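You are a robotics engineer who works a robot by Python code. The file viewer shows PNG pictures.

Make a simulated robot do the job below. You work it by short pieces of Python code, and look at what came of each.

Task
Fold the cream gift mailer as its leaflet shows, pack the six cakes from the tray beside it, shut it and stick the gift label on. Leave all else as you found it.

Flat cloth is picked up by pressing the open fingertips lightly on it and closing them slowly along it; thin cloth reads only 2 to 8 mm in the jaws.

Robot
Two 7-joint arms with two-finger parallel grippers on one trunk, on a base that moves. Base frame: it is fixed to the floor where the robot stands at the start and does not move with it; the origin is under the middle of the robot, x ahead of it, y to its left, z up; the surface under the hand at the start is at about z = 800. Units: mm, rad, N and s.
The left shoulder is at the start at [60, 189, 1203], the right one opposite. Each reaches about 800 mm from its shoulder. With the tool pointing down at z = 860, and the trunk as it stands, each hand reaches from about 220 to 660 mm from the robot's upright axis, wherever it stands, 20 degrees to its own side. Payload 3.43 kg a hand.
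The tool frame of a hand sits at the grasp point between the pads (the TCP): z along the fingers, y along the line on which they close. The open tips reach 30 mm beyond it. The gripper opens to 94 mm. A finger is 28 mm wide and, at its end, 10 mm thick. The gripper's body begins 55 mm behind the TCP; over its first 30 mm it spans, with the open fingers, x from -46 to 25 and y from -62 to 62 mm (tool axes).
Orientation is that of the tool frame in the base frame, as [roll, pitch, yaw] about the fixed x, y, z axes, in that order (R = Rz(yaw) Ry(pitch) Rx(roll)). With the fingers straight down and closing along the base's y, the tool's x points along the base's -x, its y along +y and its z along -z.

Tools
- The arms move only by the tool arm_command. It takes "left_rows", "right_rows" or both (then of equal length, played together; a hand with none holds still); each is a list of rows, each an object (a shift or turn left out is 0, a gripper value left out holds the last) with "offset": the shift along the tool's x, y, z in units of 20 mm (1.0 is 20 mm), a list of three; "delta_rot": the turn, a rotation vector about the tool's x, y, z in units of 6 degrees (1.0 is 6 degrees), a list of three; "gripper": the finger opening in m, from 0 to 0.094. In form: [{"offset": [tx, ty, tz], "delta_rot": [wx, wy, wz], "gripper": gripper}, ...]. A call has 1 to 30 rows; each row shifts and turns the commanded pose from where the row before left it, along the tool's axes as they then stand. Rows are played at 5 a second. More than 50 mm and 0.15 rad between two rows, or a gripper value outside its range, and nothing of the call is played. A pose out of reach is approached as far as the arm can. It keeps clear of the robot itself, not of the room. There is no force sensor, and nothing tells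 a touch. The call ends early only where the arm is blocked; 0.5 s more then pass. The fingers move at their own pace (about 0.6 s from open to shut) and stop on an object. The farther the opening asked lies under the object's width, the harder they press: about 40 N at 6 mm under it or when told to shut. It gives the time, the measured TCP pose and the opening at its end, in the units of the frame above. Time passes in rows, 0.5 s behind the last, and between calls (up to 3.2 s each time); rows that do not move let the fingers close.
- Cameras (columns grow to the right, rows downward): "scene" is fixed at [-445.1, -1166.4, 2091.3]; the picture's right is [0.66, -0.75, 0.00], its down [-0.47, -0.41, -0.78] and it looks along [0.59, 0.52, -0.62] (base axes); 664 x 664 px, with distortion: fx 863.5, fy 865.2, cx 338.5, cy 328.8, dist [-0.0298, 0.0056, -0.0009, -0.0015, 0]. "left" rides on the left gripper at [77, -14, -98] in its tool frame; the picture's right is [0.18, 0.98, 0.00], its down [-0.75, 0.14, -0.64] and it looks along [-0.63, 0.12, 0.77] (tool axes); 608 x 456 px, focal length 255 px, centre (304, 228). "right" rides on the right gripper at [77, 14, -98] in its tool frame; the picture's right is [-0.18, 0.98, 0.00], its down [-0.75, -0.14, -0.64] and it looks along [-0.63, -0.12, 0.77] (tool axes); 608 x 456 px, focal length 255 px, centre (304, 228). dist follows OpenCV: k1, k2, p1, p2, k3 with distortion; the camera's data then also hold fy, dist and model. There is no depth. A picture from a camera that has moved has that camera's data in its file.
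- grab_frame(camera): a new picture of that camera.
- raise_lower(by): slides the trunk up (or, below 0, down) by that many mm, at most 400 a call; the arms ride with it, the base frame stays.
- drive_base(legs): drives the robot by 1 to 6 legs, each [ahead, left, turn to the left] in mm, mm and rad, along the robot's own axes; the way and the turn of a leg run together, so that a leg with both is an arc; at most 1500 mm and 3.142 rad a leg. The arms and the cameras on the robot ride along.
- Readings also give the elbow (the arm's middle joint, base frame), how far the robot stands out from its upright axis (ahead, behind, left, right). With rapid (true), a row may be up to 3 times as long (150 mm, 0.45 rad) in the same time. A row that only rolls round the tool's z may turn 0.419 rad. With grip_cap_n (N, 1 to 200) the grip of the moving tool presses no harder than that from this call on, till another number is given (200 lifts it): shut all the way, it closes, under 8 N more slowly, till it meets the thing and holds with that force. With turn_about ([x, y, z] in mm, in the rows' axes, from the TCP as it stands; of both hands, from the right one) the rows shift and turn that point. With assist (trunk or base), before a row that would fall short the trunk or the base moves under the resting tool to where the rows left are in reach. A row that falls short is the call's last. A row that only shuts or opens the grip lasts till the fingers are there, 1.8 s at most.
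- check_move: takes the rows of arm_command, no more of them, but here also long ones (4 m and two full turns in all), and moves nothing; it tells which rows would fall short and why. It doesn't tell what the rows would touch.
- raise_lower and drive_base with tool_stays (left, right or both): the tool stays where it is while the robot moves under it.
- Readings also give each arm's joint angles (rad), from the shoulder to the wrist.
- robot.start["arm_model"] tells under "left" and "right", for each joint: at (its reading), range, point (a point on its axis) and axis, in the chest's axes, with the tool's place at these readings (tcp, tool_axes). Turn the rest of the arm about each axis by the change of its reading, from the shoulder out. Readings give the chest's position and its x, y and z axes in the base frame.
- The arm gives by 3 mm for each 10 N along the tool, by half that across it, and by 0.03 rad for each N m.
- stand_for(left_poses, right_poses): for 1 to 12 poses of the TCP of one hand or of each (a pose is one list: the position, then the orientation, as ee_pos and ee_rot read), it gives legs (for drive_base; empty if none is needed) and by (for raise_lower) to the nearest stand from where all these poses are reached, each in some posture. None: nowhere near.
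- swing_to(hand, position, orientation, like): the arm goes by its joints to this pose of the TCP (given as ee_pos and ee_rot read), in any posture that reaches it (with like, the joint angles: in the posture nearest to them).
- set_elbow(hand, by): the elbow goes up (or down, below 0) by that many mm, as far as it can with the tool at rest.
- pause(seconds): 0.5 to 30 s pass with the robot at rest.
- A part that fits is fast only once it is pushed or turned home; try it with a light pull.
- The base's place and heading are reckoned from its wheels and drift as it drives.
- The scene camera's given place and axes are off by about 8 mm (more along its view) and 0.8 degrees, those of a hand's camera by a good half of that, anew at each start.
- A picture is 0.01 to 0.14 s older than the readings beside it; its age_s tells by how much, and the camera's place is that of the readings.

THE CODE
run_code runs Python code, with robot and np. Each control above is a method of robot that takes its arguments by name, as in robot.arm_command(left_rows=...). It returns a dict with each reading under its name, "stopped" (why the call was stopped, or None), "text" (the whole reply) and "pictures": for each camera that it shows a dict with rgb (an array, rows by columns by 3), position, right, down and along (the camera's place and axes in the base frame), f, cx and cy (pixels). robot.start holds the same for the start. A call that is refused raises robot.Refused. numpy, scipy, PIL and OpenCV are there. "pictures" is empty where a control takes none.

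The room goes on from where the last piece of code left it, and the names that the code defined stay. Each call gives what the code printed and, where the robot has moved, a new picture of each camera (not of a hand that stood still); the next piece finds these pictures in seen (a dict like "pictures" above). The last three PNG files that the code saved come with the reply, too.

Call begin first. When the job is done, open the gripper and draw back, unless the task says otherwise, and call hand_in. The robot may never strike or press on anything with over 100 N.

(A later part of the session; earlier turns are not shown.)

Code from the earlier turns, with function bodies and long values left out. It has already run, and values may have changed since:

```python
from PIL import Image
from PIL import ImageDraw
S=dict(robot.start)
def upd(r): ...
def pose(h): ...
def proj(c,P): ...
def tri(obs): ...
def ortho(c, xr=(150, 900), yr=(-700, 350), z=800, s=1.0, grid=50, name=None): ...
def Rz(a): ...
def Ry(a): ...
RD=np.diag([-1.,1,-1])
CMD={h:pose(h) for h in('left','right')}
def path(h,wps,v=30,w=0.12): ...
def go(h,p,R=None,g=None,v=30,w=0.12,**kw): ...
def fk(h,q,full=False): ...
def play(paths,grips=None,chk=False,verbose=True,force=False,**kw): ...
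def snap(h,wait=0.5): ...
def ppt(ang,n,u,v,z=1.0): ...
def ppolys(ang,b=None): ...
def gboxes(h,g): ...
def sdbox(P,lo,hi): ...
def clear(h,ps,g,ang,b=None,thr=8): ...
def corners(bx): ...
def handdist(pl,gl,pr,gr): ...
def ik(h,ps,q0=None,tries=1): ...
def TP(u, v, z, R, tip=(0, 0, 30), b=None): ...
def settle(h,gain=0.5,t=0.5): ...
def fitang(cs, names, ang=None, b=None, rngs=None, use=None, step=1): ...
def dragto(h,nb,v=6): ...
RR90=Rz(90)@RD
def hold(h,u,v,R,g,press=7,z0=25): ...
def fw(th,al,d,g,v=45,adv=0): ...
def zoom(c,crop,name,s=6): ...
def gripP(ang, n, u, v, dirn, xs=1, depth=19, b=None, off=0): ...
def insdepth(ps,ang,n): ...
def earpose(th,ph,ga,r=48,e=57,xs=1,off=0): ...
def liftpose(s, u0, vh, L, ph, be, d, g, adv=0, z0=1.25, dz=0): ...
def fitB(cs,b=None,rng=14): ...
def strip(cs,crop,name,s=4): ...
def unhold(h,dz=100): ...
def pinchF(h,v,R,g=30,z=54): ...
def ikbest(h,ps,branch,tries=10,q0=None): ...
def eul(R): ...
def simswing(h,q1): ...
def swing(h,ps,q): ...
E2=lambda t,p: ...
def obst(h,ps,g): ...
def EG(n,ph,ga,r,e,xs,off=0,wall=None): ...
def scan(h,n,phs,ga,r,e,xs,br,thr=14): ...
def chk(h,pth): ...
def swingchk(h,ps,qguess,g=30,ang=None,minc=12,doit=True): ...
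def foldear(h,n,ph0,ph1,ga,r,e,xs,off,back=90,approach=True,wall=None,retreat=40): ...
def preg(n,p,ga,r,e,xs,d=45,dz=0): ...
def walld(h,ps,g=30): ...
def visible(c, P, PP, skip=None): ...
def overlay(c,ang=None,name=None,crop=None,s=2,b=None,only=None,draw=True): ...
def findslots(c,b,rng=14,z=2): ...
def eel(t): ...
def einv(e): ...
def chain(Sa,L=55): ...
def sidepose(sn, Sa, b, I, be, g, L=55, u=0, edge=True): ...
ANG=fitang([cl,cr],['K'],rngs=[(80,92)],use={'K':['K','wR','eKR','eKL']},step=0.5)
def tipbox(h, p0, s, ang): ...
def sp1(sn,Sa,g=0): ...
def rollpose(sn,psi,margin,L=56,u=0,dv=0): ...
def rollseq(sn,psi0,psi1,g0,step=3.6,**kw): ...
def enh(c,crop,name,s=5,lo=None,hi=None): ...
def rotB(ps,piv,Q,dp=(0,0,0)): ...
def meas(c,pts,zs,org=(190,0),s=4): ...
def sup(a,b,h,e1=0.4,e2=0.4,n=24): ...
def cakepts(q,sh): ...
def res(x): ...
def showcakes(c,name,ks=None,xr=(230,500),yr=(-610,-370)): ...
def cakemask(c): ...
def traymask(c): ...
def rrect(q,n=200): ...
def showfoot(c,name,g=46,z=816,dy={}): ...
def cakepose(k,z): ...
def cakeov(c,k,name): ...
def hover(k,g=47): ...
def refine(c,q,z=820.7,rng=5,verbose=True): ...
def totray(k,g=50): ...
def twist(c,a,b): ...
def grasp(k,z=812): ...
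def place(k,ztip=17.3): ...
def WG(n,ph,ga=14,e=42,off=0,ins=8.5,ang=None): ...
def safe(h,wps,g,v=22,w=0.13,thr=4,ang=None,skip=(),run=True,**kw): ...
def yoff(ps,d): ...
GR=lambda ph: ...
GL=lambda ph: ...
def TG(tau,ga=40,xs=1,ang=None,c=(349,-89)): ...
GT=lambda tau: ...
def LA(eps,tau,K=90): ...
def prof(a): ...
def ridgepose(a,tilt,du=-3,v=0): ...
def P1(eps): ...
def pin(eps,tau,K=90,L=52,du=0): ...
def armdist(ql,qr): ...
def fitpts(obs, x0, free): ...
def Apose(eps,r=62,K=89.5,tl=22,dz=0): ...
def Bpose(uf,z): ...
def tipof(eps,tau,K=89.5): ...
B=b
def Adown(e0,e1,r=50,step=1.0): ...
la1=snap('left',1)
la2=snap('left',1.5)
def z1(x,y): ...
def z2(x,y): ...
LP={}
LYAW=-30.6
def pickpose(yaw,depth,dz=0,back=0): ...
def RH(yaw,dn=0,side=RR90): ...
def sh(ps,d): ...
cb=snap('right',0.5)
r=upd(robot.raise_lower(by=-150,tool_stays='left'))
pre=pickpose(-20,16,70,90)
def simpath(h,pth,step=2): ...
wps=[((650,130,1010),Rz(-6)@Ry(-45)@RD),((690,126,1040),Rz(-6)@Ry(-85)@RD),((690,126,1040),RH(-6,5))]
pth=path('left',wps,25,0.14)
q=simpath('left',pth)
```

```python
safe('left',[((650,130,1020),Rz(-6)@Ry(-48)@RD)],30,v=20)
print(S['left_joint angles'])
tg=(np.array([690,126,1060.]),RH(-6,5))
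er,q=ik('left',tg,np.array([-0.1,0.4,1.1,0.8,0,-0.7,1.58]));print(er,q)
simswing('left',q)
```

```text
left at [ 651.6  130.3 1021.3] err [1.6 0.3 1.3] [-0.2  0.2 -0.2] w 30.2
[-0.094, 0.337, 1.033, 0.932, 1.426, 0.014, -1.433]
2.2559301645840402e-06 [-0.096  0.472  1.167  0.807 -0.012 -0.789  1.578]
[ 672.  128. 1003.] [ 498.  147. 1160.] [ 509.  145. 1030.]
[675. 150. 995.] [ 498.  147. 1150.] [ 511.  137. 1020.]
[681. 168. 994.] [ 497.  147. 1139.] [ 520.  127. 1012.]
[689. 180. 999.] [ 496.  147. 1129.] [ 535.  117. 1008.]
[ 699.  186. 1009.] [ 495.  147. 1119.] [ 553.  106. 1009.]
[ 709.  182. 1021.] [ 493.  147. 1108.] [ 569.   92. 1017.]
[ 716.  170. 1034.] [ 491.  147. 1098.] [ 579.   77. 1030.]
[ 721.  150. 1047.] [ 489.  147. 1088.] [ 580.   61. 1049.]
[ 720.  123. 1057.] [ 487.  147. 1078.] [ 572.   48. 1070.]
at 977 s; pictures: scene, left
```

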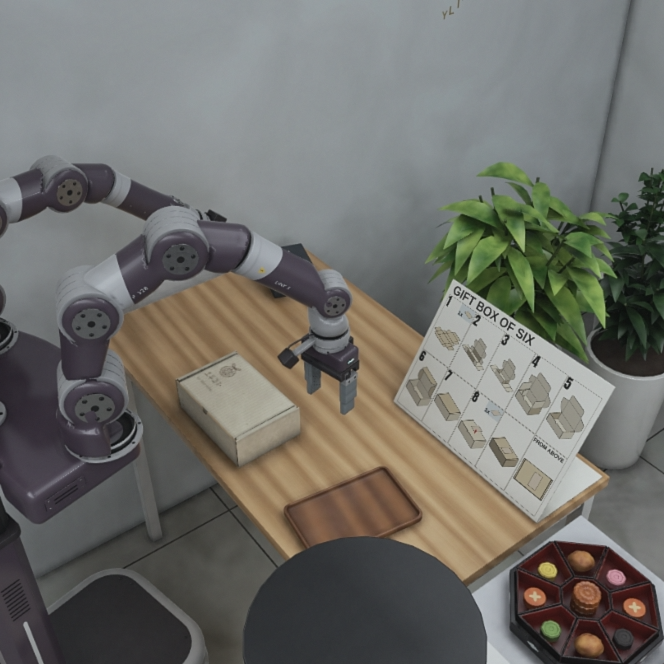

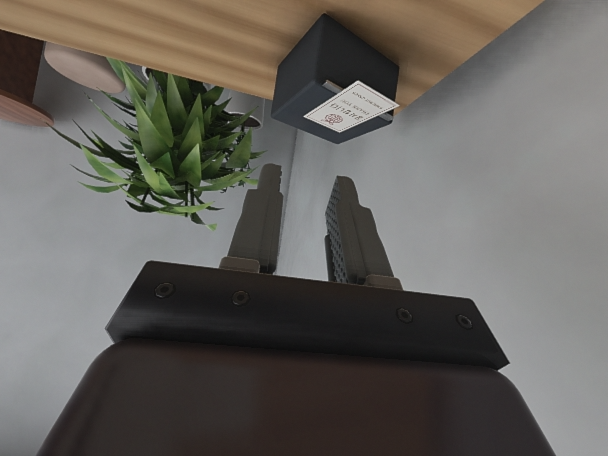

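```python
swing('left',tg,q)
r=upd(robot.raise_lower(by=-100));upd(robot.pause(seconds=0.5))
CMD['left']=pose('left');CMD['right']=pose('right')
print(CMD['left'][0],CMD['right'][0],S['chest position'],S['robot x, y, heading'],r['stopped'])
wps=[pickpose(-20,16,40,70),pickpose(-20,16,0,50),pickpose(-20,16,0,0)]
pth=path('left',wps,20,0.12);print(len(pth));q=simpath('left',pth);chk('left',pth)
```

```text
swung [ 0.4 -0.9  0.6] [-0.098, 0.463, 1.199, 0.777, -0.009, -0.782, 1.578] None
[689.9 125.4 958.6] [ 397.7 -399.6  959.6] [1.2, -1.0, 1068.9] [1.5, -1.6, -0.006] None
11
0 0.0 [-0.03  0.52  1.18  0.77 -0.16 -0.83  1.67] (172, 'blk')
2 0.0 [ 0.09  0.62  1.14  0.73 -0.43 -0.93  1.83] (128, 'wrist')
4 0.0 [ 0.21  0.78  1.06  0.66 -0.67 -1.03  1.96] (70, 'wrist')
6 0.0 [ 0.2   0.93  0.98  0.57 -0.66 -1.02  1.96] (72, 'wrist')
8 0.0 [ 0.17  1.07  0.86  0.49 -0.65 -0.97  1.98] (75, 'wrist')
10 0.0 [ 0.14  1.24  0.69  0.4  -0.66 -0.87  2.04] (80, 'wrist')
every row is in reach
at 983 s; pictures: scene, right, left
```

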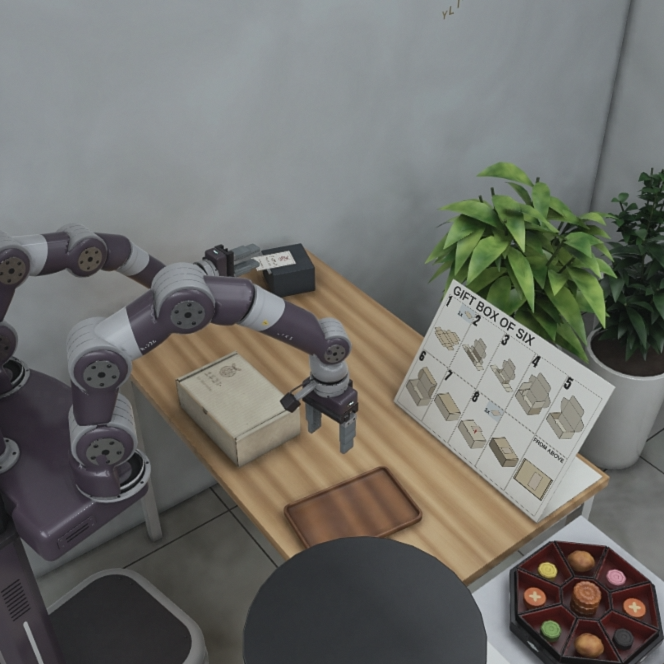

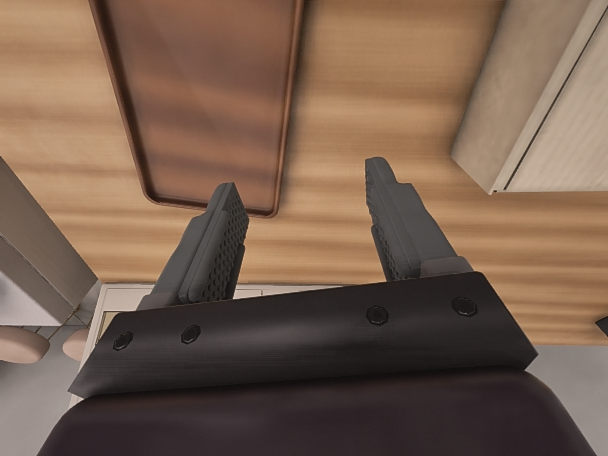

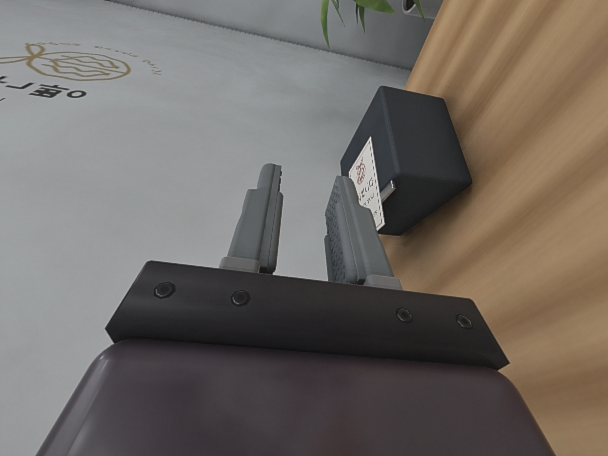

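```python
safe('left',[pickpose(-20,16,40,70),pickpose(-20,16,0,46)],30,v=18)
settle('left',0,1.0)
lb1=snap('left',0.3)
def ovl(c,polys,name,crop=(0,0,608,456),s=2):
    im=Image.fromarray(c['rgb']).crop(crop).resize((int((crop[2]-crop[0])*s),int((crop[3]-crop[1])*s)),Image.BICUBIC);d=ImageDraw.Draw(im,'RGBA')
    for P in polys:
        uv=(proj(c,np.array(P))+0.5-crop[:2])*s
        for q in uv: d.ellipse([q[0]-3,q[1]-3,q[0]+3,q[1]+3],outline=(255,0,0,255))
    im.save(name)
ovl(lb1,[[LP[k] for k in LP]],'a.png',(220,100,420,280),6)
print(S['left_joint angles'],S['left_elbow'])
```

```text
left at [713.  205.5 874.1] err [0.6 0.5 0.1] [-0.  -0.3 -0.2] w 30.2
settle left [0.7 0.5 0.1] [-0.04 -0.28 -0.07]
Traceback (most recent call last):
  File "code184", line 3, in <module>
    lb1=snap('left',0.3)
  File "code12", line 6, in snap
    if wait: upd(robot.pause(seconds=wait))
                 ~~~~~~~~~~~^^^^^^^^^^^^^^
Refused: 0.3 is not a number from 0.5 to 30
at 986 s; pictures: scene, left
```

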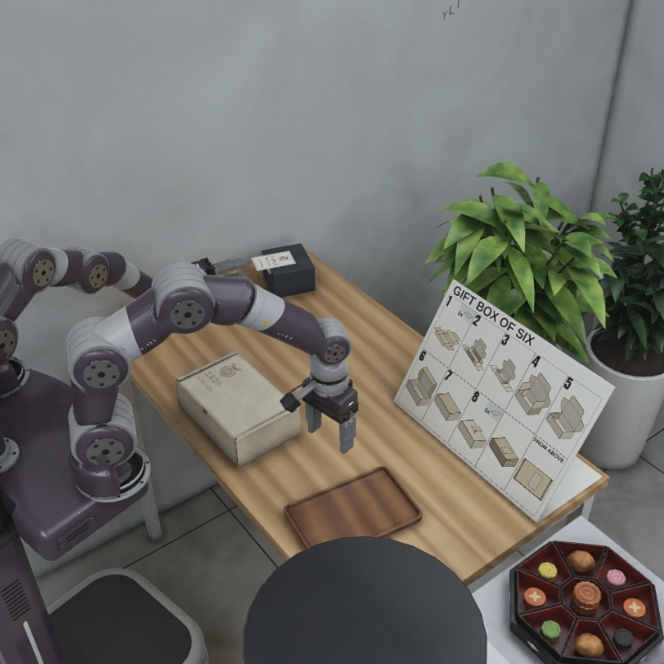

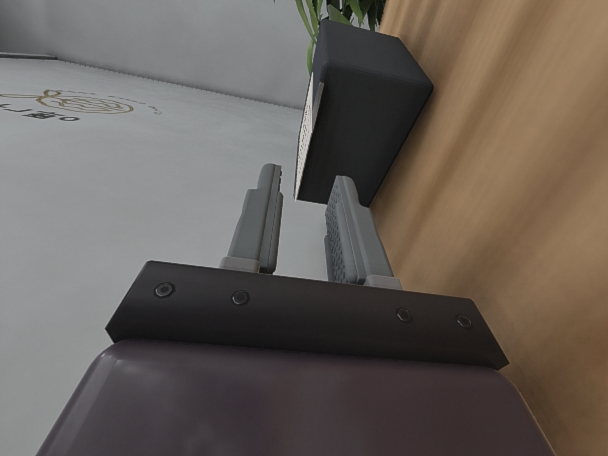

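```python
lb1=snap('left',0.5)
def ovl(c,polys,name,crop=(0,0,608,456),s=2):
    im=Image.fromarray(c['rgb']).crop(crop).resize((int((crop[2]-crop[0])*s),int((crop[3]-crop[1])*s)),Image.BICUBIC);d=ImageDraw.Draw(im,'RGBA')
    for P in polys:
        uv=(proj(c,np.array(P))+0.5-crop[:2])*s
        for q in uv: d.ellipse([q[0]-3,q[1]-3,q[0]+3,q[1]+3],outline=(255,0,0,255))
    im.save(name)
p,R=pose('left')
tips=[p+R@[x,y,30] for x in (-14,14) for y in (-15,15)]
ovl(lb1,[[LP[k] for k in LP],tips],'a.png',(230,50,400,230),6)
for k in LP: print(k,np.round(proj(lb1,LP[k])[0],1))
print(S['left_joint angles'],S['left_elbow'])
```

```text
FR [312.3 129.2]
FL [297.2 200.7]
BL [300.9 132.9]
BR [313.2  67.9]
hFRb [435.6  83.7]
hFLb [367.7 209.4]
hBLt [299.4 137.4]
barR [324.1  80.4]
[0.188, 1.011, 0.93, 0.524, -0.651, -1.005, 1.962] [326.0, 239.4, 1062.6]
at 987 s; pictures: scene, a.png
```

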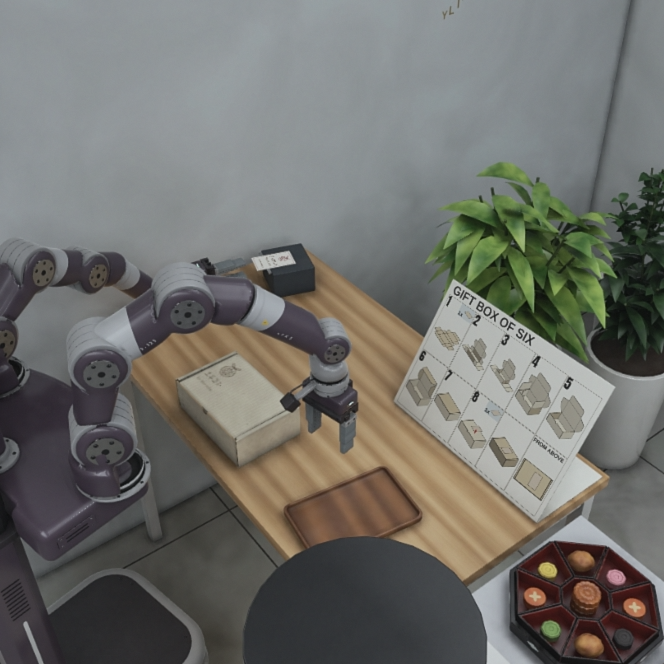

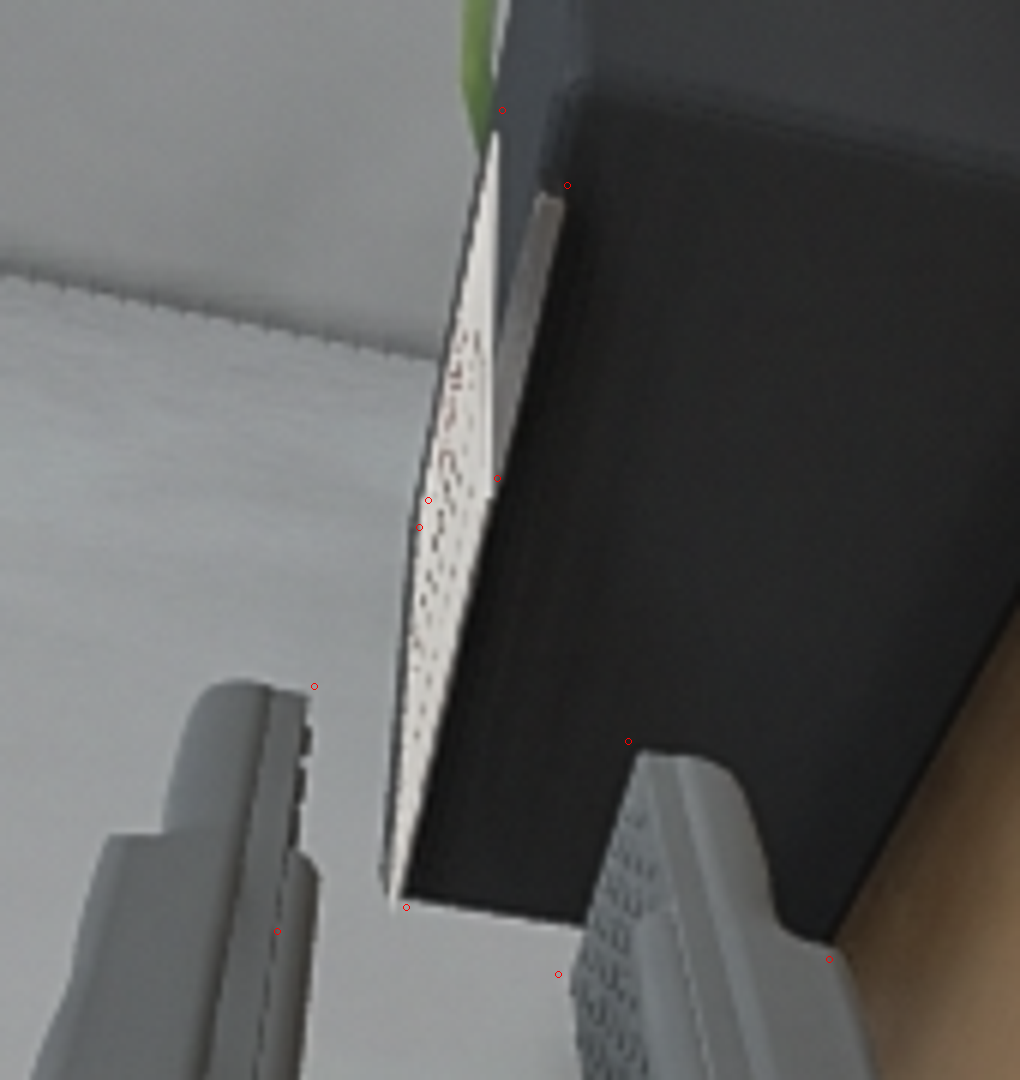

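```python
def z3(x,y): return (230+x/6-.5,50+y/6-.5)
o3={'FR':z3(492,497),'FL':z3(397,907),'BR':z3(496,132),'barR':z3(556,196)}
for k,b in o3.items():
    p,r=tri([(la1,*pts_[0]),(la2,*pts_[1]),(lb1,*b)]) if False else (None,None)
PT={'FR':(z1(592,428),z2(529,323)),'FL':(z1(906,607),z2(659,346)),'BR':(z1(238,684),z2(527,401)),'barR':(z1(382,424),z2(491,335))}
LP2={}
for k,b in o3.items():
    p,r=tri([(la1,*PT[k][0]),(la2,*PT[k][1]),(lb1,*b)]);LP2[k]=p;print(k,np.round(p,1),r)
LF=(LP2['FR']+LP2['FL'])/2;print(LF,(LP2['barR']-LF)@Rz(LYAW)[:,0])
LF[2]=874.3
safe('left',[pickpose(-20,16,0,18)],20,v=8)
safe('left',[pickpose(-20,16,0,1.5)],20,v=4)
settle('left',0,0.8)
lb2=snap('left',0)
p,R=pose('left')
ovl(lb2,[[LP2[k] for k in LP2]],'a.png',(230,70,400,270),5)
```

```text
FR [753.1 161.6 874.8] [array([0.7, 0.4]), array([ 0.2, -0.5]), array([ 0. , -1.9])]
FL [785.3 213.4 873.9] [array([0.2, 0.6]), array([-0.5, -0.3]), array([0.5, 0.2])]
BR [839.1 111.5 875.3] [array([0.9, 0.5]), array([ 0.3, -0.4]), array([ 0.2, -2.3])]
barR [763.8 133.  872.4] [array([0.6, 0.5]), array([-0.2, -0.2]), array([ 0.6, -1. ])]
[769.155 187.52  874.353] 23.157095395747454
left at [739.4 197.2 875.7] err [1.6 1.4 1.4] [-0.  -0.  -0.1] w 20.4
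left at [755.2 189.6 876.8] err [ 1.9 -0.5  2.5] [-0.1 -0.2 -0.1] w 20.4
settle left [ 1.5 -0.4  2.2] [-0.11 -0.13 -0.12]
at 990 s; pictures: scene, left, a.png
```

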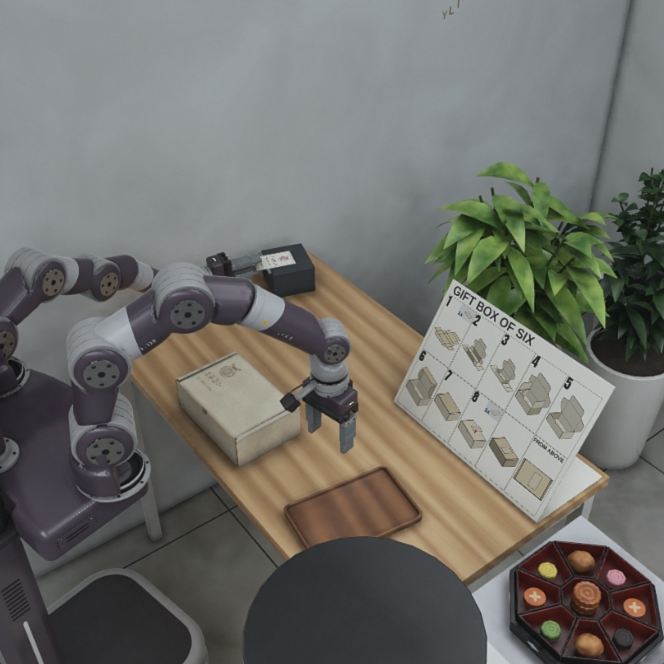

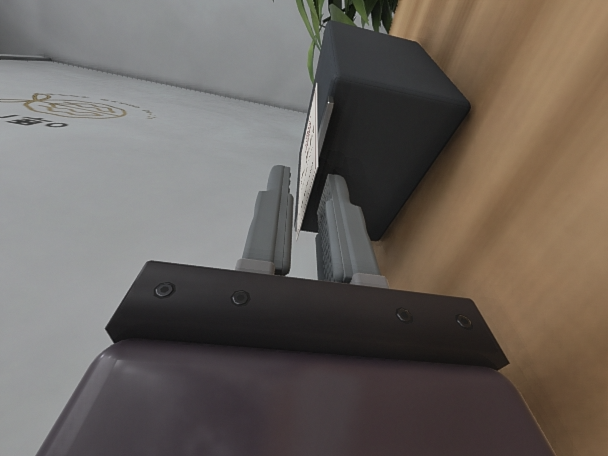

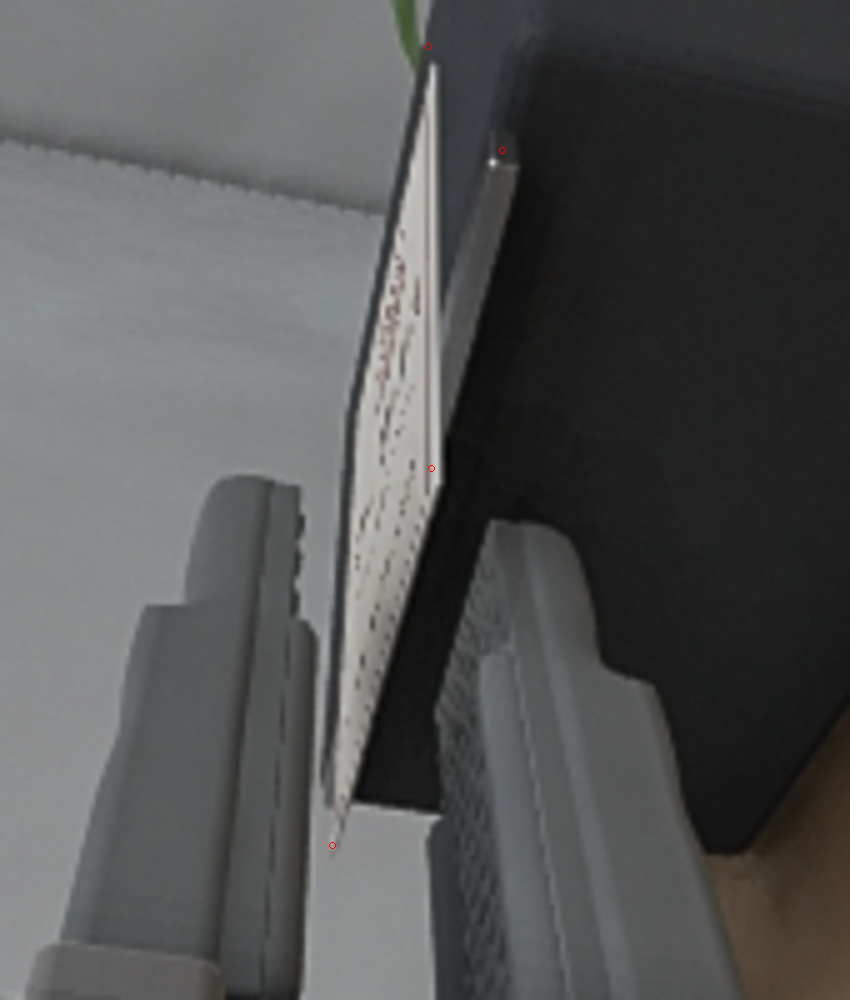

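```python
upd(robot.pause(seconds=1.0))
p,R=pose('left');print(p,CMD['left'][0])
go('left',CMD['left'][0]+[0,0,874.5-p[2]],CMD['left'][1],g=20,v=2)
settle('left',0,1.0)
lb3=snap('left',0)
p,R=CMD['left']
play({'left':[(p,R)]*3},{'left':8})
play({'left':[(p,R)]*4},{'left':0},grip_cap_n=25)
lb4=snap('left',0.5)
print(pose('left')[0],S['left_gripper_width'])
ims=[Image.fromarray(c['rgb']).crop((240,70,380,270)).resize((700,1000),Image.BICUBIC) for c in (lb3,lb4)]
W=Image.new('RGB',(1400,1000));W.paste(ims[0],(0,0));W.paste(ims[1],(700,0));W.save('a.png')
```

```text
[754.8 189.7 876.5] [753.327 190.149 874.3  ]
left at [753.9 191.8 875.1] err [0.6 1.7 2.8] [-0.1 -0.1 -0.2] w 20.4
settle left [0.5 1.7 2.8] [-0.11 -0.13 -0.12]
left at [753.9 192.1 874.7] err [0.6 2.  2.4] [-0.1 -0.  -0.1] w 8.4
left at [753.6 189.1 876. ] err [ 0.3 -1.   3.7] [-0.1 -0.2 -0. ] w 0.3
[753.6 189.1 876. ] 0.3
at 996 s; pictures: scene, left, a.png
```

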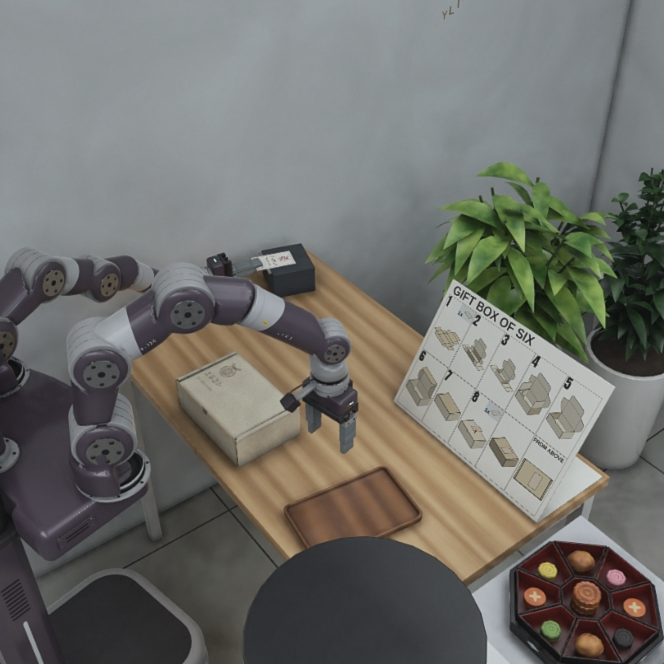

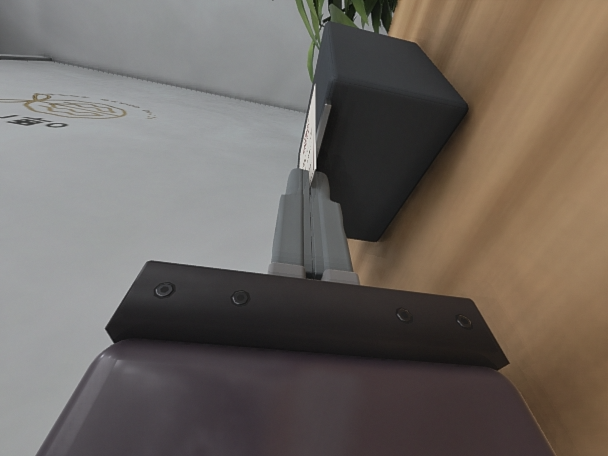

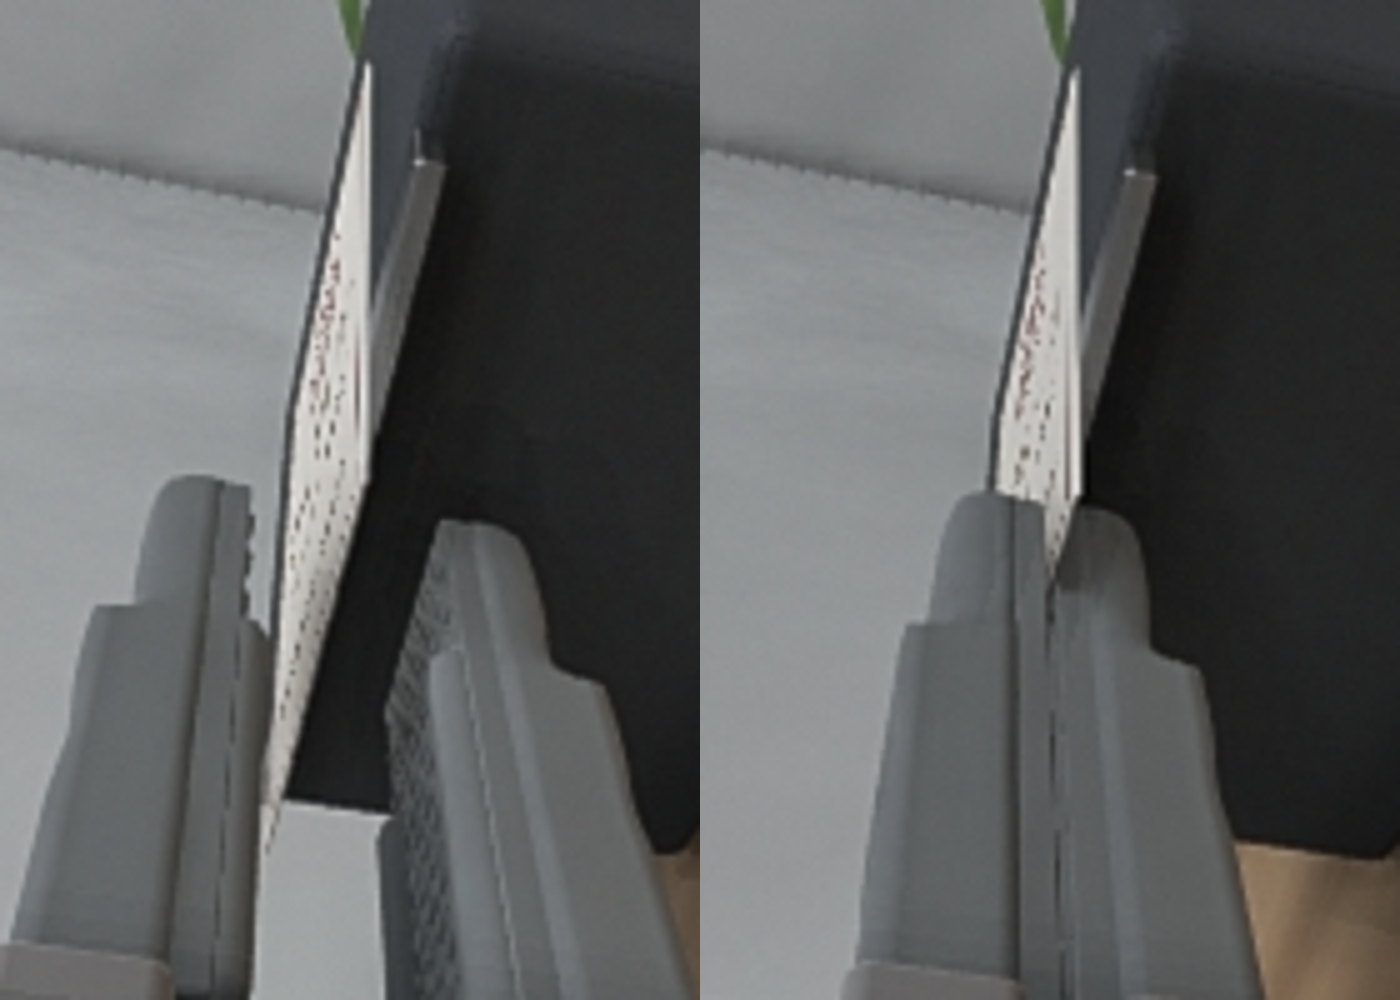

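```python
pG,RG=pose('left')
a=Rz(LYAW)[:,0]
p,R=CMD['left']
go('left',p-10*a+[0,0,5],R,g=0,v=2.5)
lb5=snap('left',0.5)
print(pose('left')[0],S['left_gripper_width'])
ims=[Image.fromarray(c['rgb']).crop((260,10,480,270)).resize((660,780),Image.BICUBIC) for c in (lb4,lb5)]
W=Image.new('RGB',(1320,780));W.paste(ims[0],(0,0));W.paste(ims[1],(660,0));W.save('a.png')
```

```text
left at [745.5 195.4 879.6] err [0.8 0.2 2.3] [ 0.   0.  -0.1] w 0.3
[745.8 195.1 879.3] 0.3
at 997 s; pictures: scene, left, a.png
```

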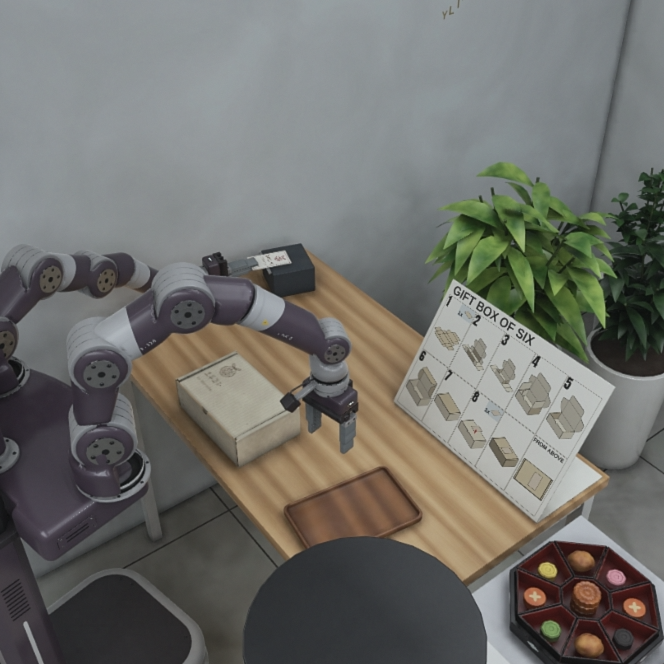

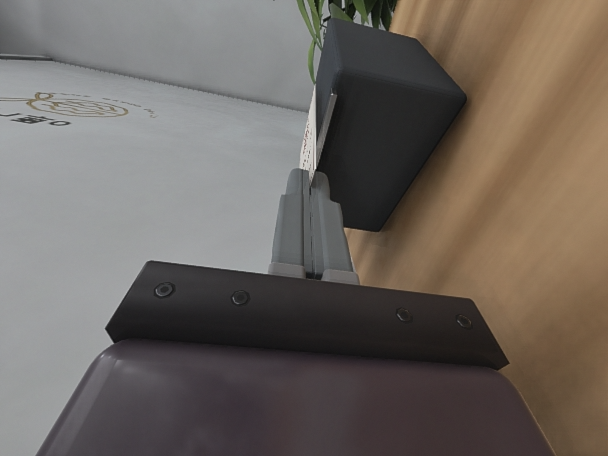

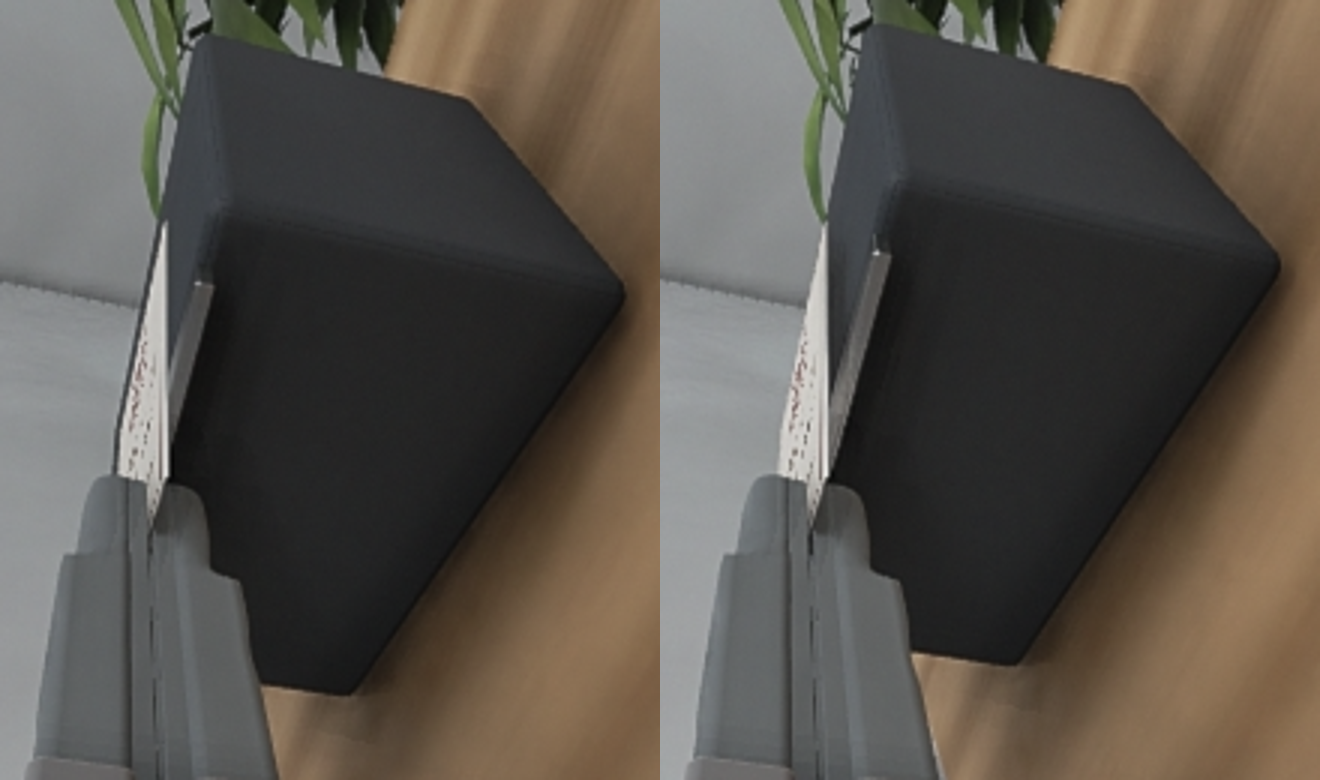

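```python
p,R=CMD['left']
safe('left',[(p-15*a+[0,0,25],R),(np.array([690,130,985.]),RH(-10,5))],0,v=14)
lb6=snap('left',0.5)
print(S['left_gripper_width'])
# label in tool frame
LT={k:RG.T@(v-pG) for k,v in (('FR',LP2['FR']),('FL',LP2['FL']),('BR',LP2['FR']+100*a),('BL',LP2['FL']+100*a))}
for k in LT: LT[k][1]=0
print({k:np.round(v,1) for k,v in LT.items()})
p,R=pose('left')
ovl(lb6,[[p+R@v for v in LT.values()]],'a.png',(260,60,360,240),6)
def labframe(LT):
    c=sum(LT.values())/4;ax=(LT['BR']+LT['BL']-LT['FR']-LT['FL']);ax/=np.linalg.norm(ax)
    n=np.array([0,-1.,0]);return c,np.stack([ax,np.cross(n,ax),n],1)
def placepose(tilt,dz=0,u=0,v=-19,b=None,zl=78):
    # label's far edge at lid height + dz, label tilted about that edge
    b=b or B;c,A=labframe(LT)
    Rl=b.R@Ry(tilt);Rt=Rl@A.T
    far=b.w(u+50,v,zl+dz);return far-Rt@(c+50*A[:,0]),Rt
ps=placepose(15);print(ps[0],ps[1][:,2],clear('left',ps,10,ANG,thr=40))
for back in (150,200,250,300):
    er,q=ik('left',sh(ps,(back,0,0)),np.array([-0.7,0.8,1.0,0.9,0.8,-1.2,1.0]));pts=fk('left',q,True)[2]
    print(back,round(er,1),np.round(q,2),np.round(pts[3]),np.round(pts[5]))
```

```text
left at [690.6 130.2 987.1] err [0.6 0.2 2.1] [-0.1 -0.1 -0.3] w 0.3
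0.3
{'FR': array([26. ,  0. ,  8.9]), 'FL': array([-33.7,   0. ,  21.4]), 'BR': array([ 44.4,   0. , 107.2]), 'BL': array([-15.3,   0. , 119.7])}
[ 341.914 -143.8    907.554] [ 0.967  0.012 -0.254] {'F': (14.0, 'fin+'), 'lid': (7.3, 'tip+'), 'tuck': (12.4, 'fin+')}
150 0.0 [-0.96  0.55  0.99  1.08  1.17 -1.06  1.02] [ 199.  -10. 1176.] [ 294. -146.  960.]
200 0.0 [-0.87  0.66  0.9   0.97  1.12 -0.98  0.96] [ 226.   -7. 1162.] [ 344. -146.  960.]
250 0.0 [-0.79  0.79  0.79  0.86  1.1  -0.89  0.88] [ 252.   -4. 1144.] [ 394. -146.  960.]
300 0.0 [-0.72  0.97  0.63  0.73  1.12 -0.8   0.78] [ 278.   -1. 1120.] [ 444. -146.  960.]
at 1001 s; pictures: scene, left, a.png
```

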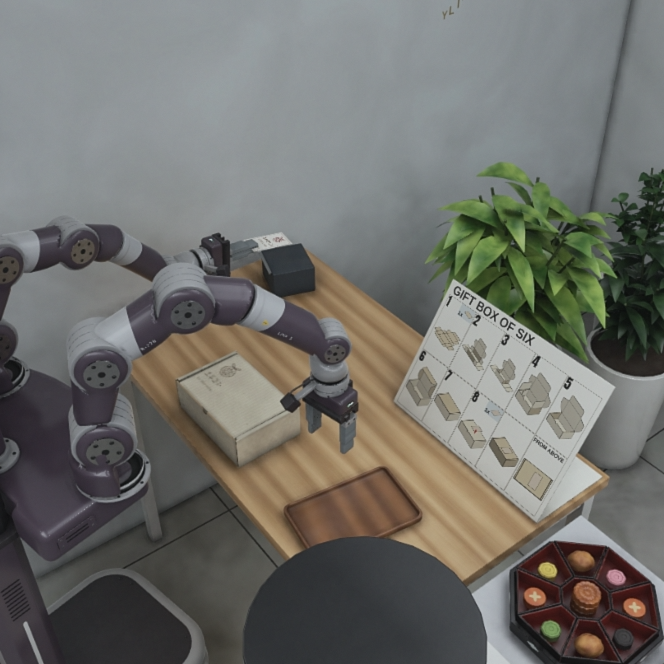

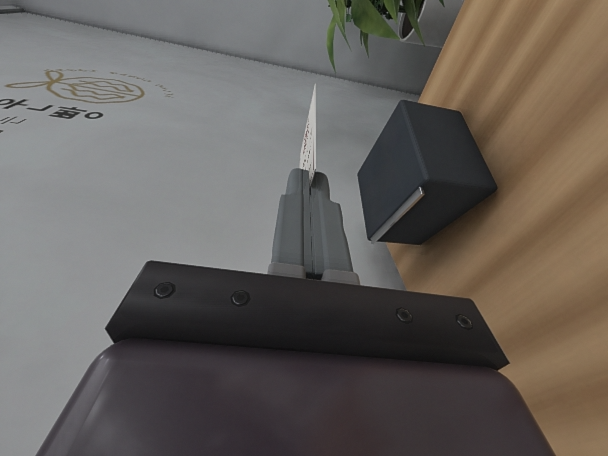

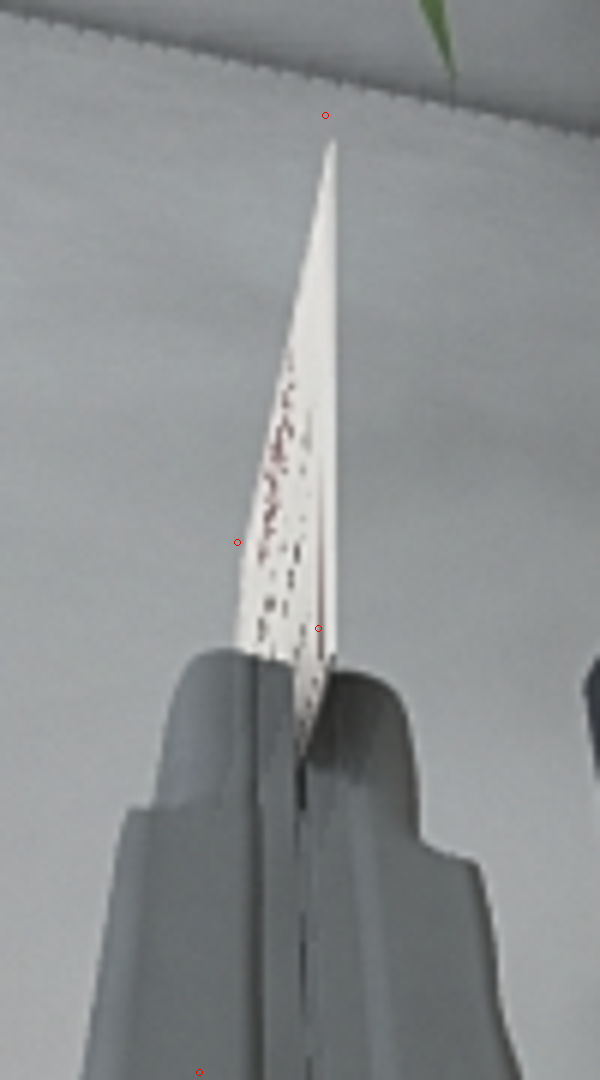

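```python
r=upd(robot.drive_base(legs=[[-200,0,0]]));print(r['text'])
upd(robot.pause(seconds=1))
CMD['left']=pose('left');CMD['right']=pose('right')
# right-hand poses
Rp=Ry(-12)@RR90
for nm,ps in (('press',TP(30,-19,78,Rp)),('view',TP(10,-90,190,Rp))):
    er,q=ik('right',ps);pts=fk('right',q,True)[2]
    pl=placepose(15);e2,ql=ik('left',pl,np.array([-0.87,0.66,0.9,0.97,1.12,-0.98,0.96]))
    print(nm,round(er,1),np.round(q,2),armdist(ql,q),handdist(pl,10,ps,20),e2)
```

```text
t: 1003.4
left_ee_pos: [491.8, 130.2, 987.6]
left_ee_rot: [-1.655, -0.001, -1.749]
left_gripper_width: 0.3
left_joint angles: [-0.051, 0.386, 1.194, 0.813, -0.187, -0.749, 1.7]
left_elbow: [79.9, 175.3, 1178.4]
right_ee_pos: [198.3, -401.7, 959.3]
right_ee_rot: [-3.139, 0.002, 3.135]
right_gripper_width: 69.9
right_joint angles: [0.559, 0.131, 0.714, 1.395, -0.002, 0.899, -0.552]
right_elbow: [0.4, -273.3, 1305.2]
trunk travel left (down, up): [-642.0, 348.0]
robot x, y, heading: [-197.9, -0.7, 0.002]
stands out: [722.0, 230.0, 257.0, 451.0]
chest position: [-197.1, 0.2, 1069.9]
chest axes: [[1.0, -0.0008, -0.0009], [0.0008, 1.0, 0.0006], [0.0009, -0.0006, 1.0]]
press 0.0 [-0.09  0.76  0.45  0.87 -0.07  0.86 -1.27] 137 (21.8, 'tip-', 'fin+') 4.3754008375061283e-07
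view 2.5 [ 0.04  0.78 -0.21  1.43 -0.03  0.93 -1.42] 187 (81.8, 'fin-', 'tip+') 4.3754008375061283e-07
at 1004 s; pictures: scene, right, left
```

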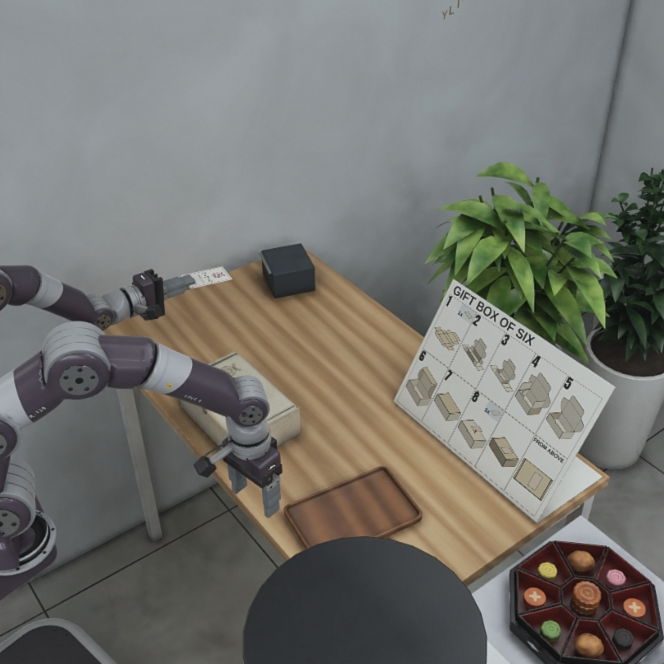

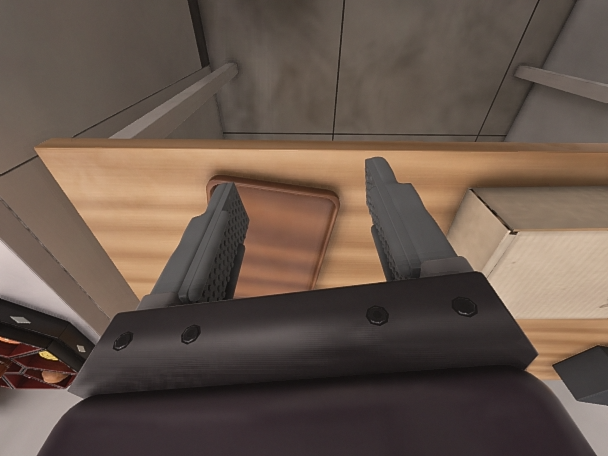

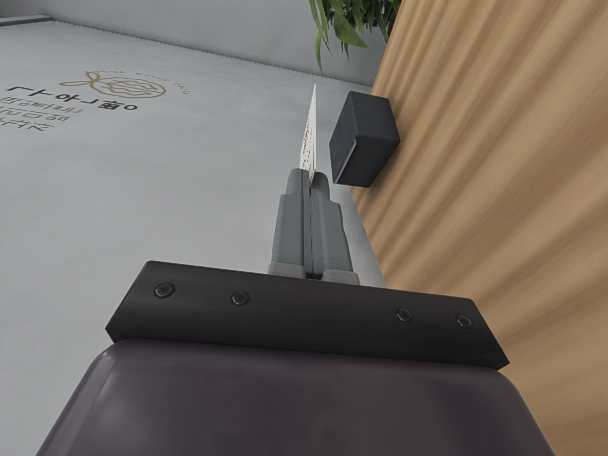

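```python
Rp=Ry(-20)@RR90
view=TP(10,-20,175,Rp)
wps=[((330,-340,1000),Rz(45)@Ry(0)@Ry(-0)@RD),view]
wps=[((340,-330,1000),Ry(-15)@Rz(45)@RD),view]
print(np.round(Rz(90)@RD),np.round(RR90))
pth=path('right',wps,28,0.14);simpath('right',pth,3);chk('right',pth)
safe('right',wps,94,v=28,w=0.14)
rb1=snap('right',1.5)
overlay(rb1,ANG,'a.png',(0,0,608,456),2)
```

```text
[[-0. -1.  0.]
 [-1.  0.  0.]
 [ 0.  0. -1.]] [[-0. -1.  0.]
 [-1.  0.  0.]
 [ 0.  0. -1.]]
0 0.0 [ 0.51  0.15  0.7   1.36  0.01  0.89 -0.64] (772, 'body')
3 0.0 [ 0.38  0.21  0.66  1.25  0.06  0.85 -0.94] (725, 'body')
6 0.0 [ 0.25  0.28  0.62  1.15  0.08  0.82 -1.17] (671, 'wrist')
9 0.0 [ 0.06  0.31  0.61  1.12 -0.03  0.79 -1.18] (591, 'blk')
12 0.0 [-0.11  0.4   0.57  1.03 -0.14  0.81 -1.2 ] (512, 'blk')
every row is in reach
right at [ 403.6 -150.  1003.2] err [ 1.6 -1.   0. ] [-0.2  0.1  0.1] w 93.7
at 1010 s; pictures: scene, right, a.png
```

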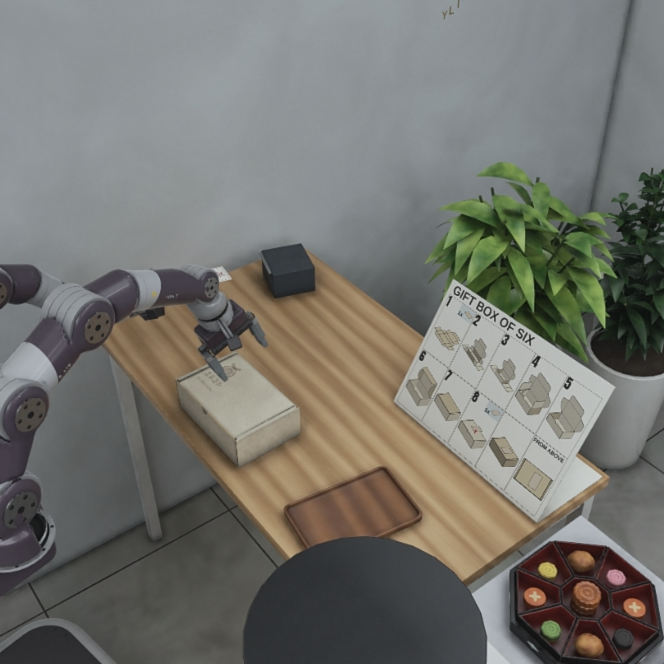

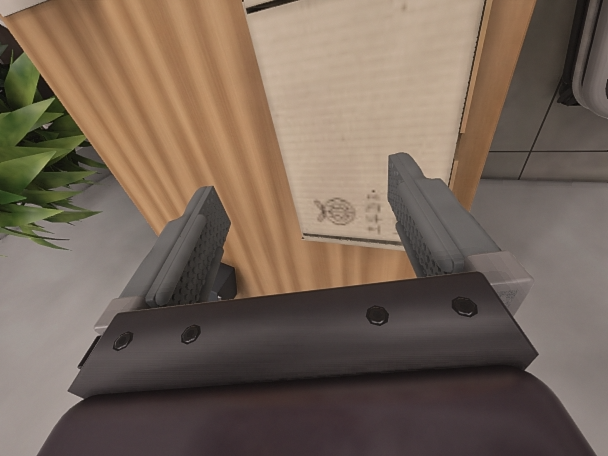

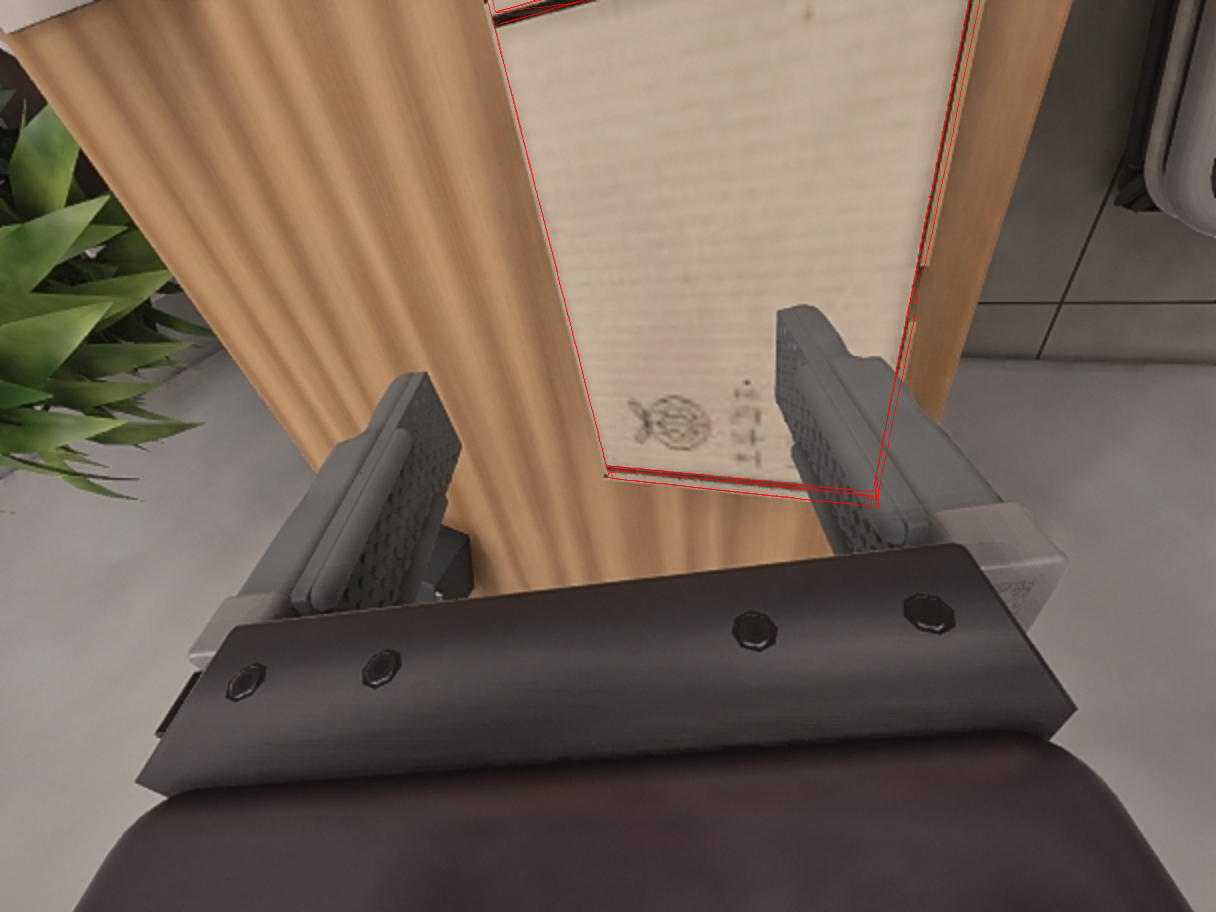

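```python
view=TP(0,-95,165,Ry(-12)@RR90)
safe('right',[view],94,v=25)
# label as it sits in the jaws (from the left camera)
for k in LT: LT[k]=LT[k]+np.array([-2.5,0,-0.8])
wps=[placepose(10,70,u=10,v=40),placepose(15,20)]
pth=path('left',wps,22,0.12);ql=simpath('left',pth,3);chk('left',pth)
print(armdist(ql,np.array(S['right_joint angles'])))
safe('left',wps,0,v=22,w=0.12)
settle(['left','right'],0,1.5)
rb2=snap('right',0);lb7=snap('left',0)
p,R=pose('left')
im=overlay(rb2,ANG,None,(0,0,608,456),2,only=['lid']);d=ImageDraw.Draw(im)
for k,v in LT.items():
    q=(proj(rb2,p+R@v)[0]+.5)*2;d.ellipse([q[0]-3,q[1]-3,q[0]+3,q[1]+3],outline=(0,0,255));print(k,np.round(q))
im.save('a.png')
```

```text
right at [ 384.3 -223.5  994.1] err [ 1.5 -1.8 -0.2] [-0.2 -0.2  0.1] w 93.7
0 0.0 [-0.11  0.35  1.22  0.84 -0.08 -0.75  1.62] (244, 'blk')
3 0.0 [-0.28  0.26  1.27  0.93  0.23 -0.79  1.42] (306, 'blk')
6 0.0 [-0.46  0.24  1.26  0.99  0.53 -0.85  1.24] (369, 'blk')
9 0.0 [-0.64  0.28  1.2   1.01  0.81 -0.92  1.09] (432, 'blk')
12 0.0 [-0.79  0.39  1.12  0.97  1.03 -0.96  0.97] (488, 'blk')
15 0.0 [-0.88  0.55  1.02  0.89  1.17 -0.95  0.88] (533, 'blk')
every row is in reach
157
left at [ 342.2 -146.7  927.7] err [-0.5 -0.4  0.5] [-0.  -0.3 -0.1] w 0.3
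settle left [-0.4 -0.6  0.6] [-0.03 -0.31 -0.15]
settle right [ 0.1 -2.5  0.1] [-0.15 -0.21  0.08]
FR [775. 428.]
FL [768. 535.]
BR [552. 397.]
BL [579. 491.]
at 1016 s; pictures: scene, right, left, a.png
```

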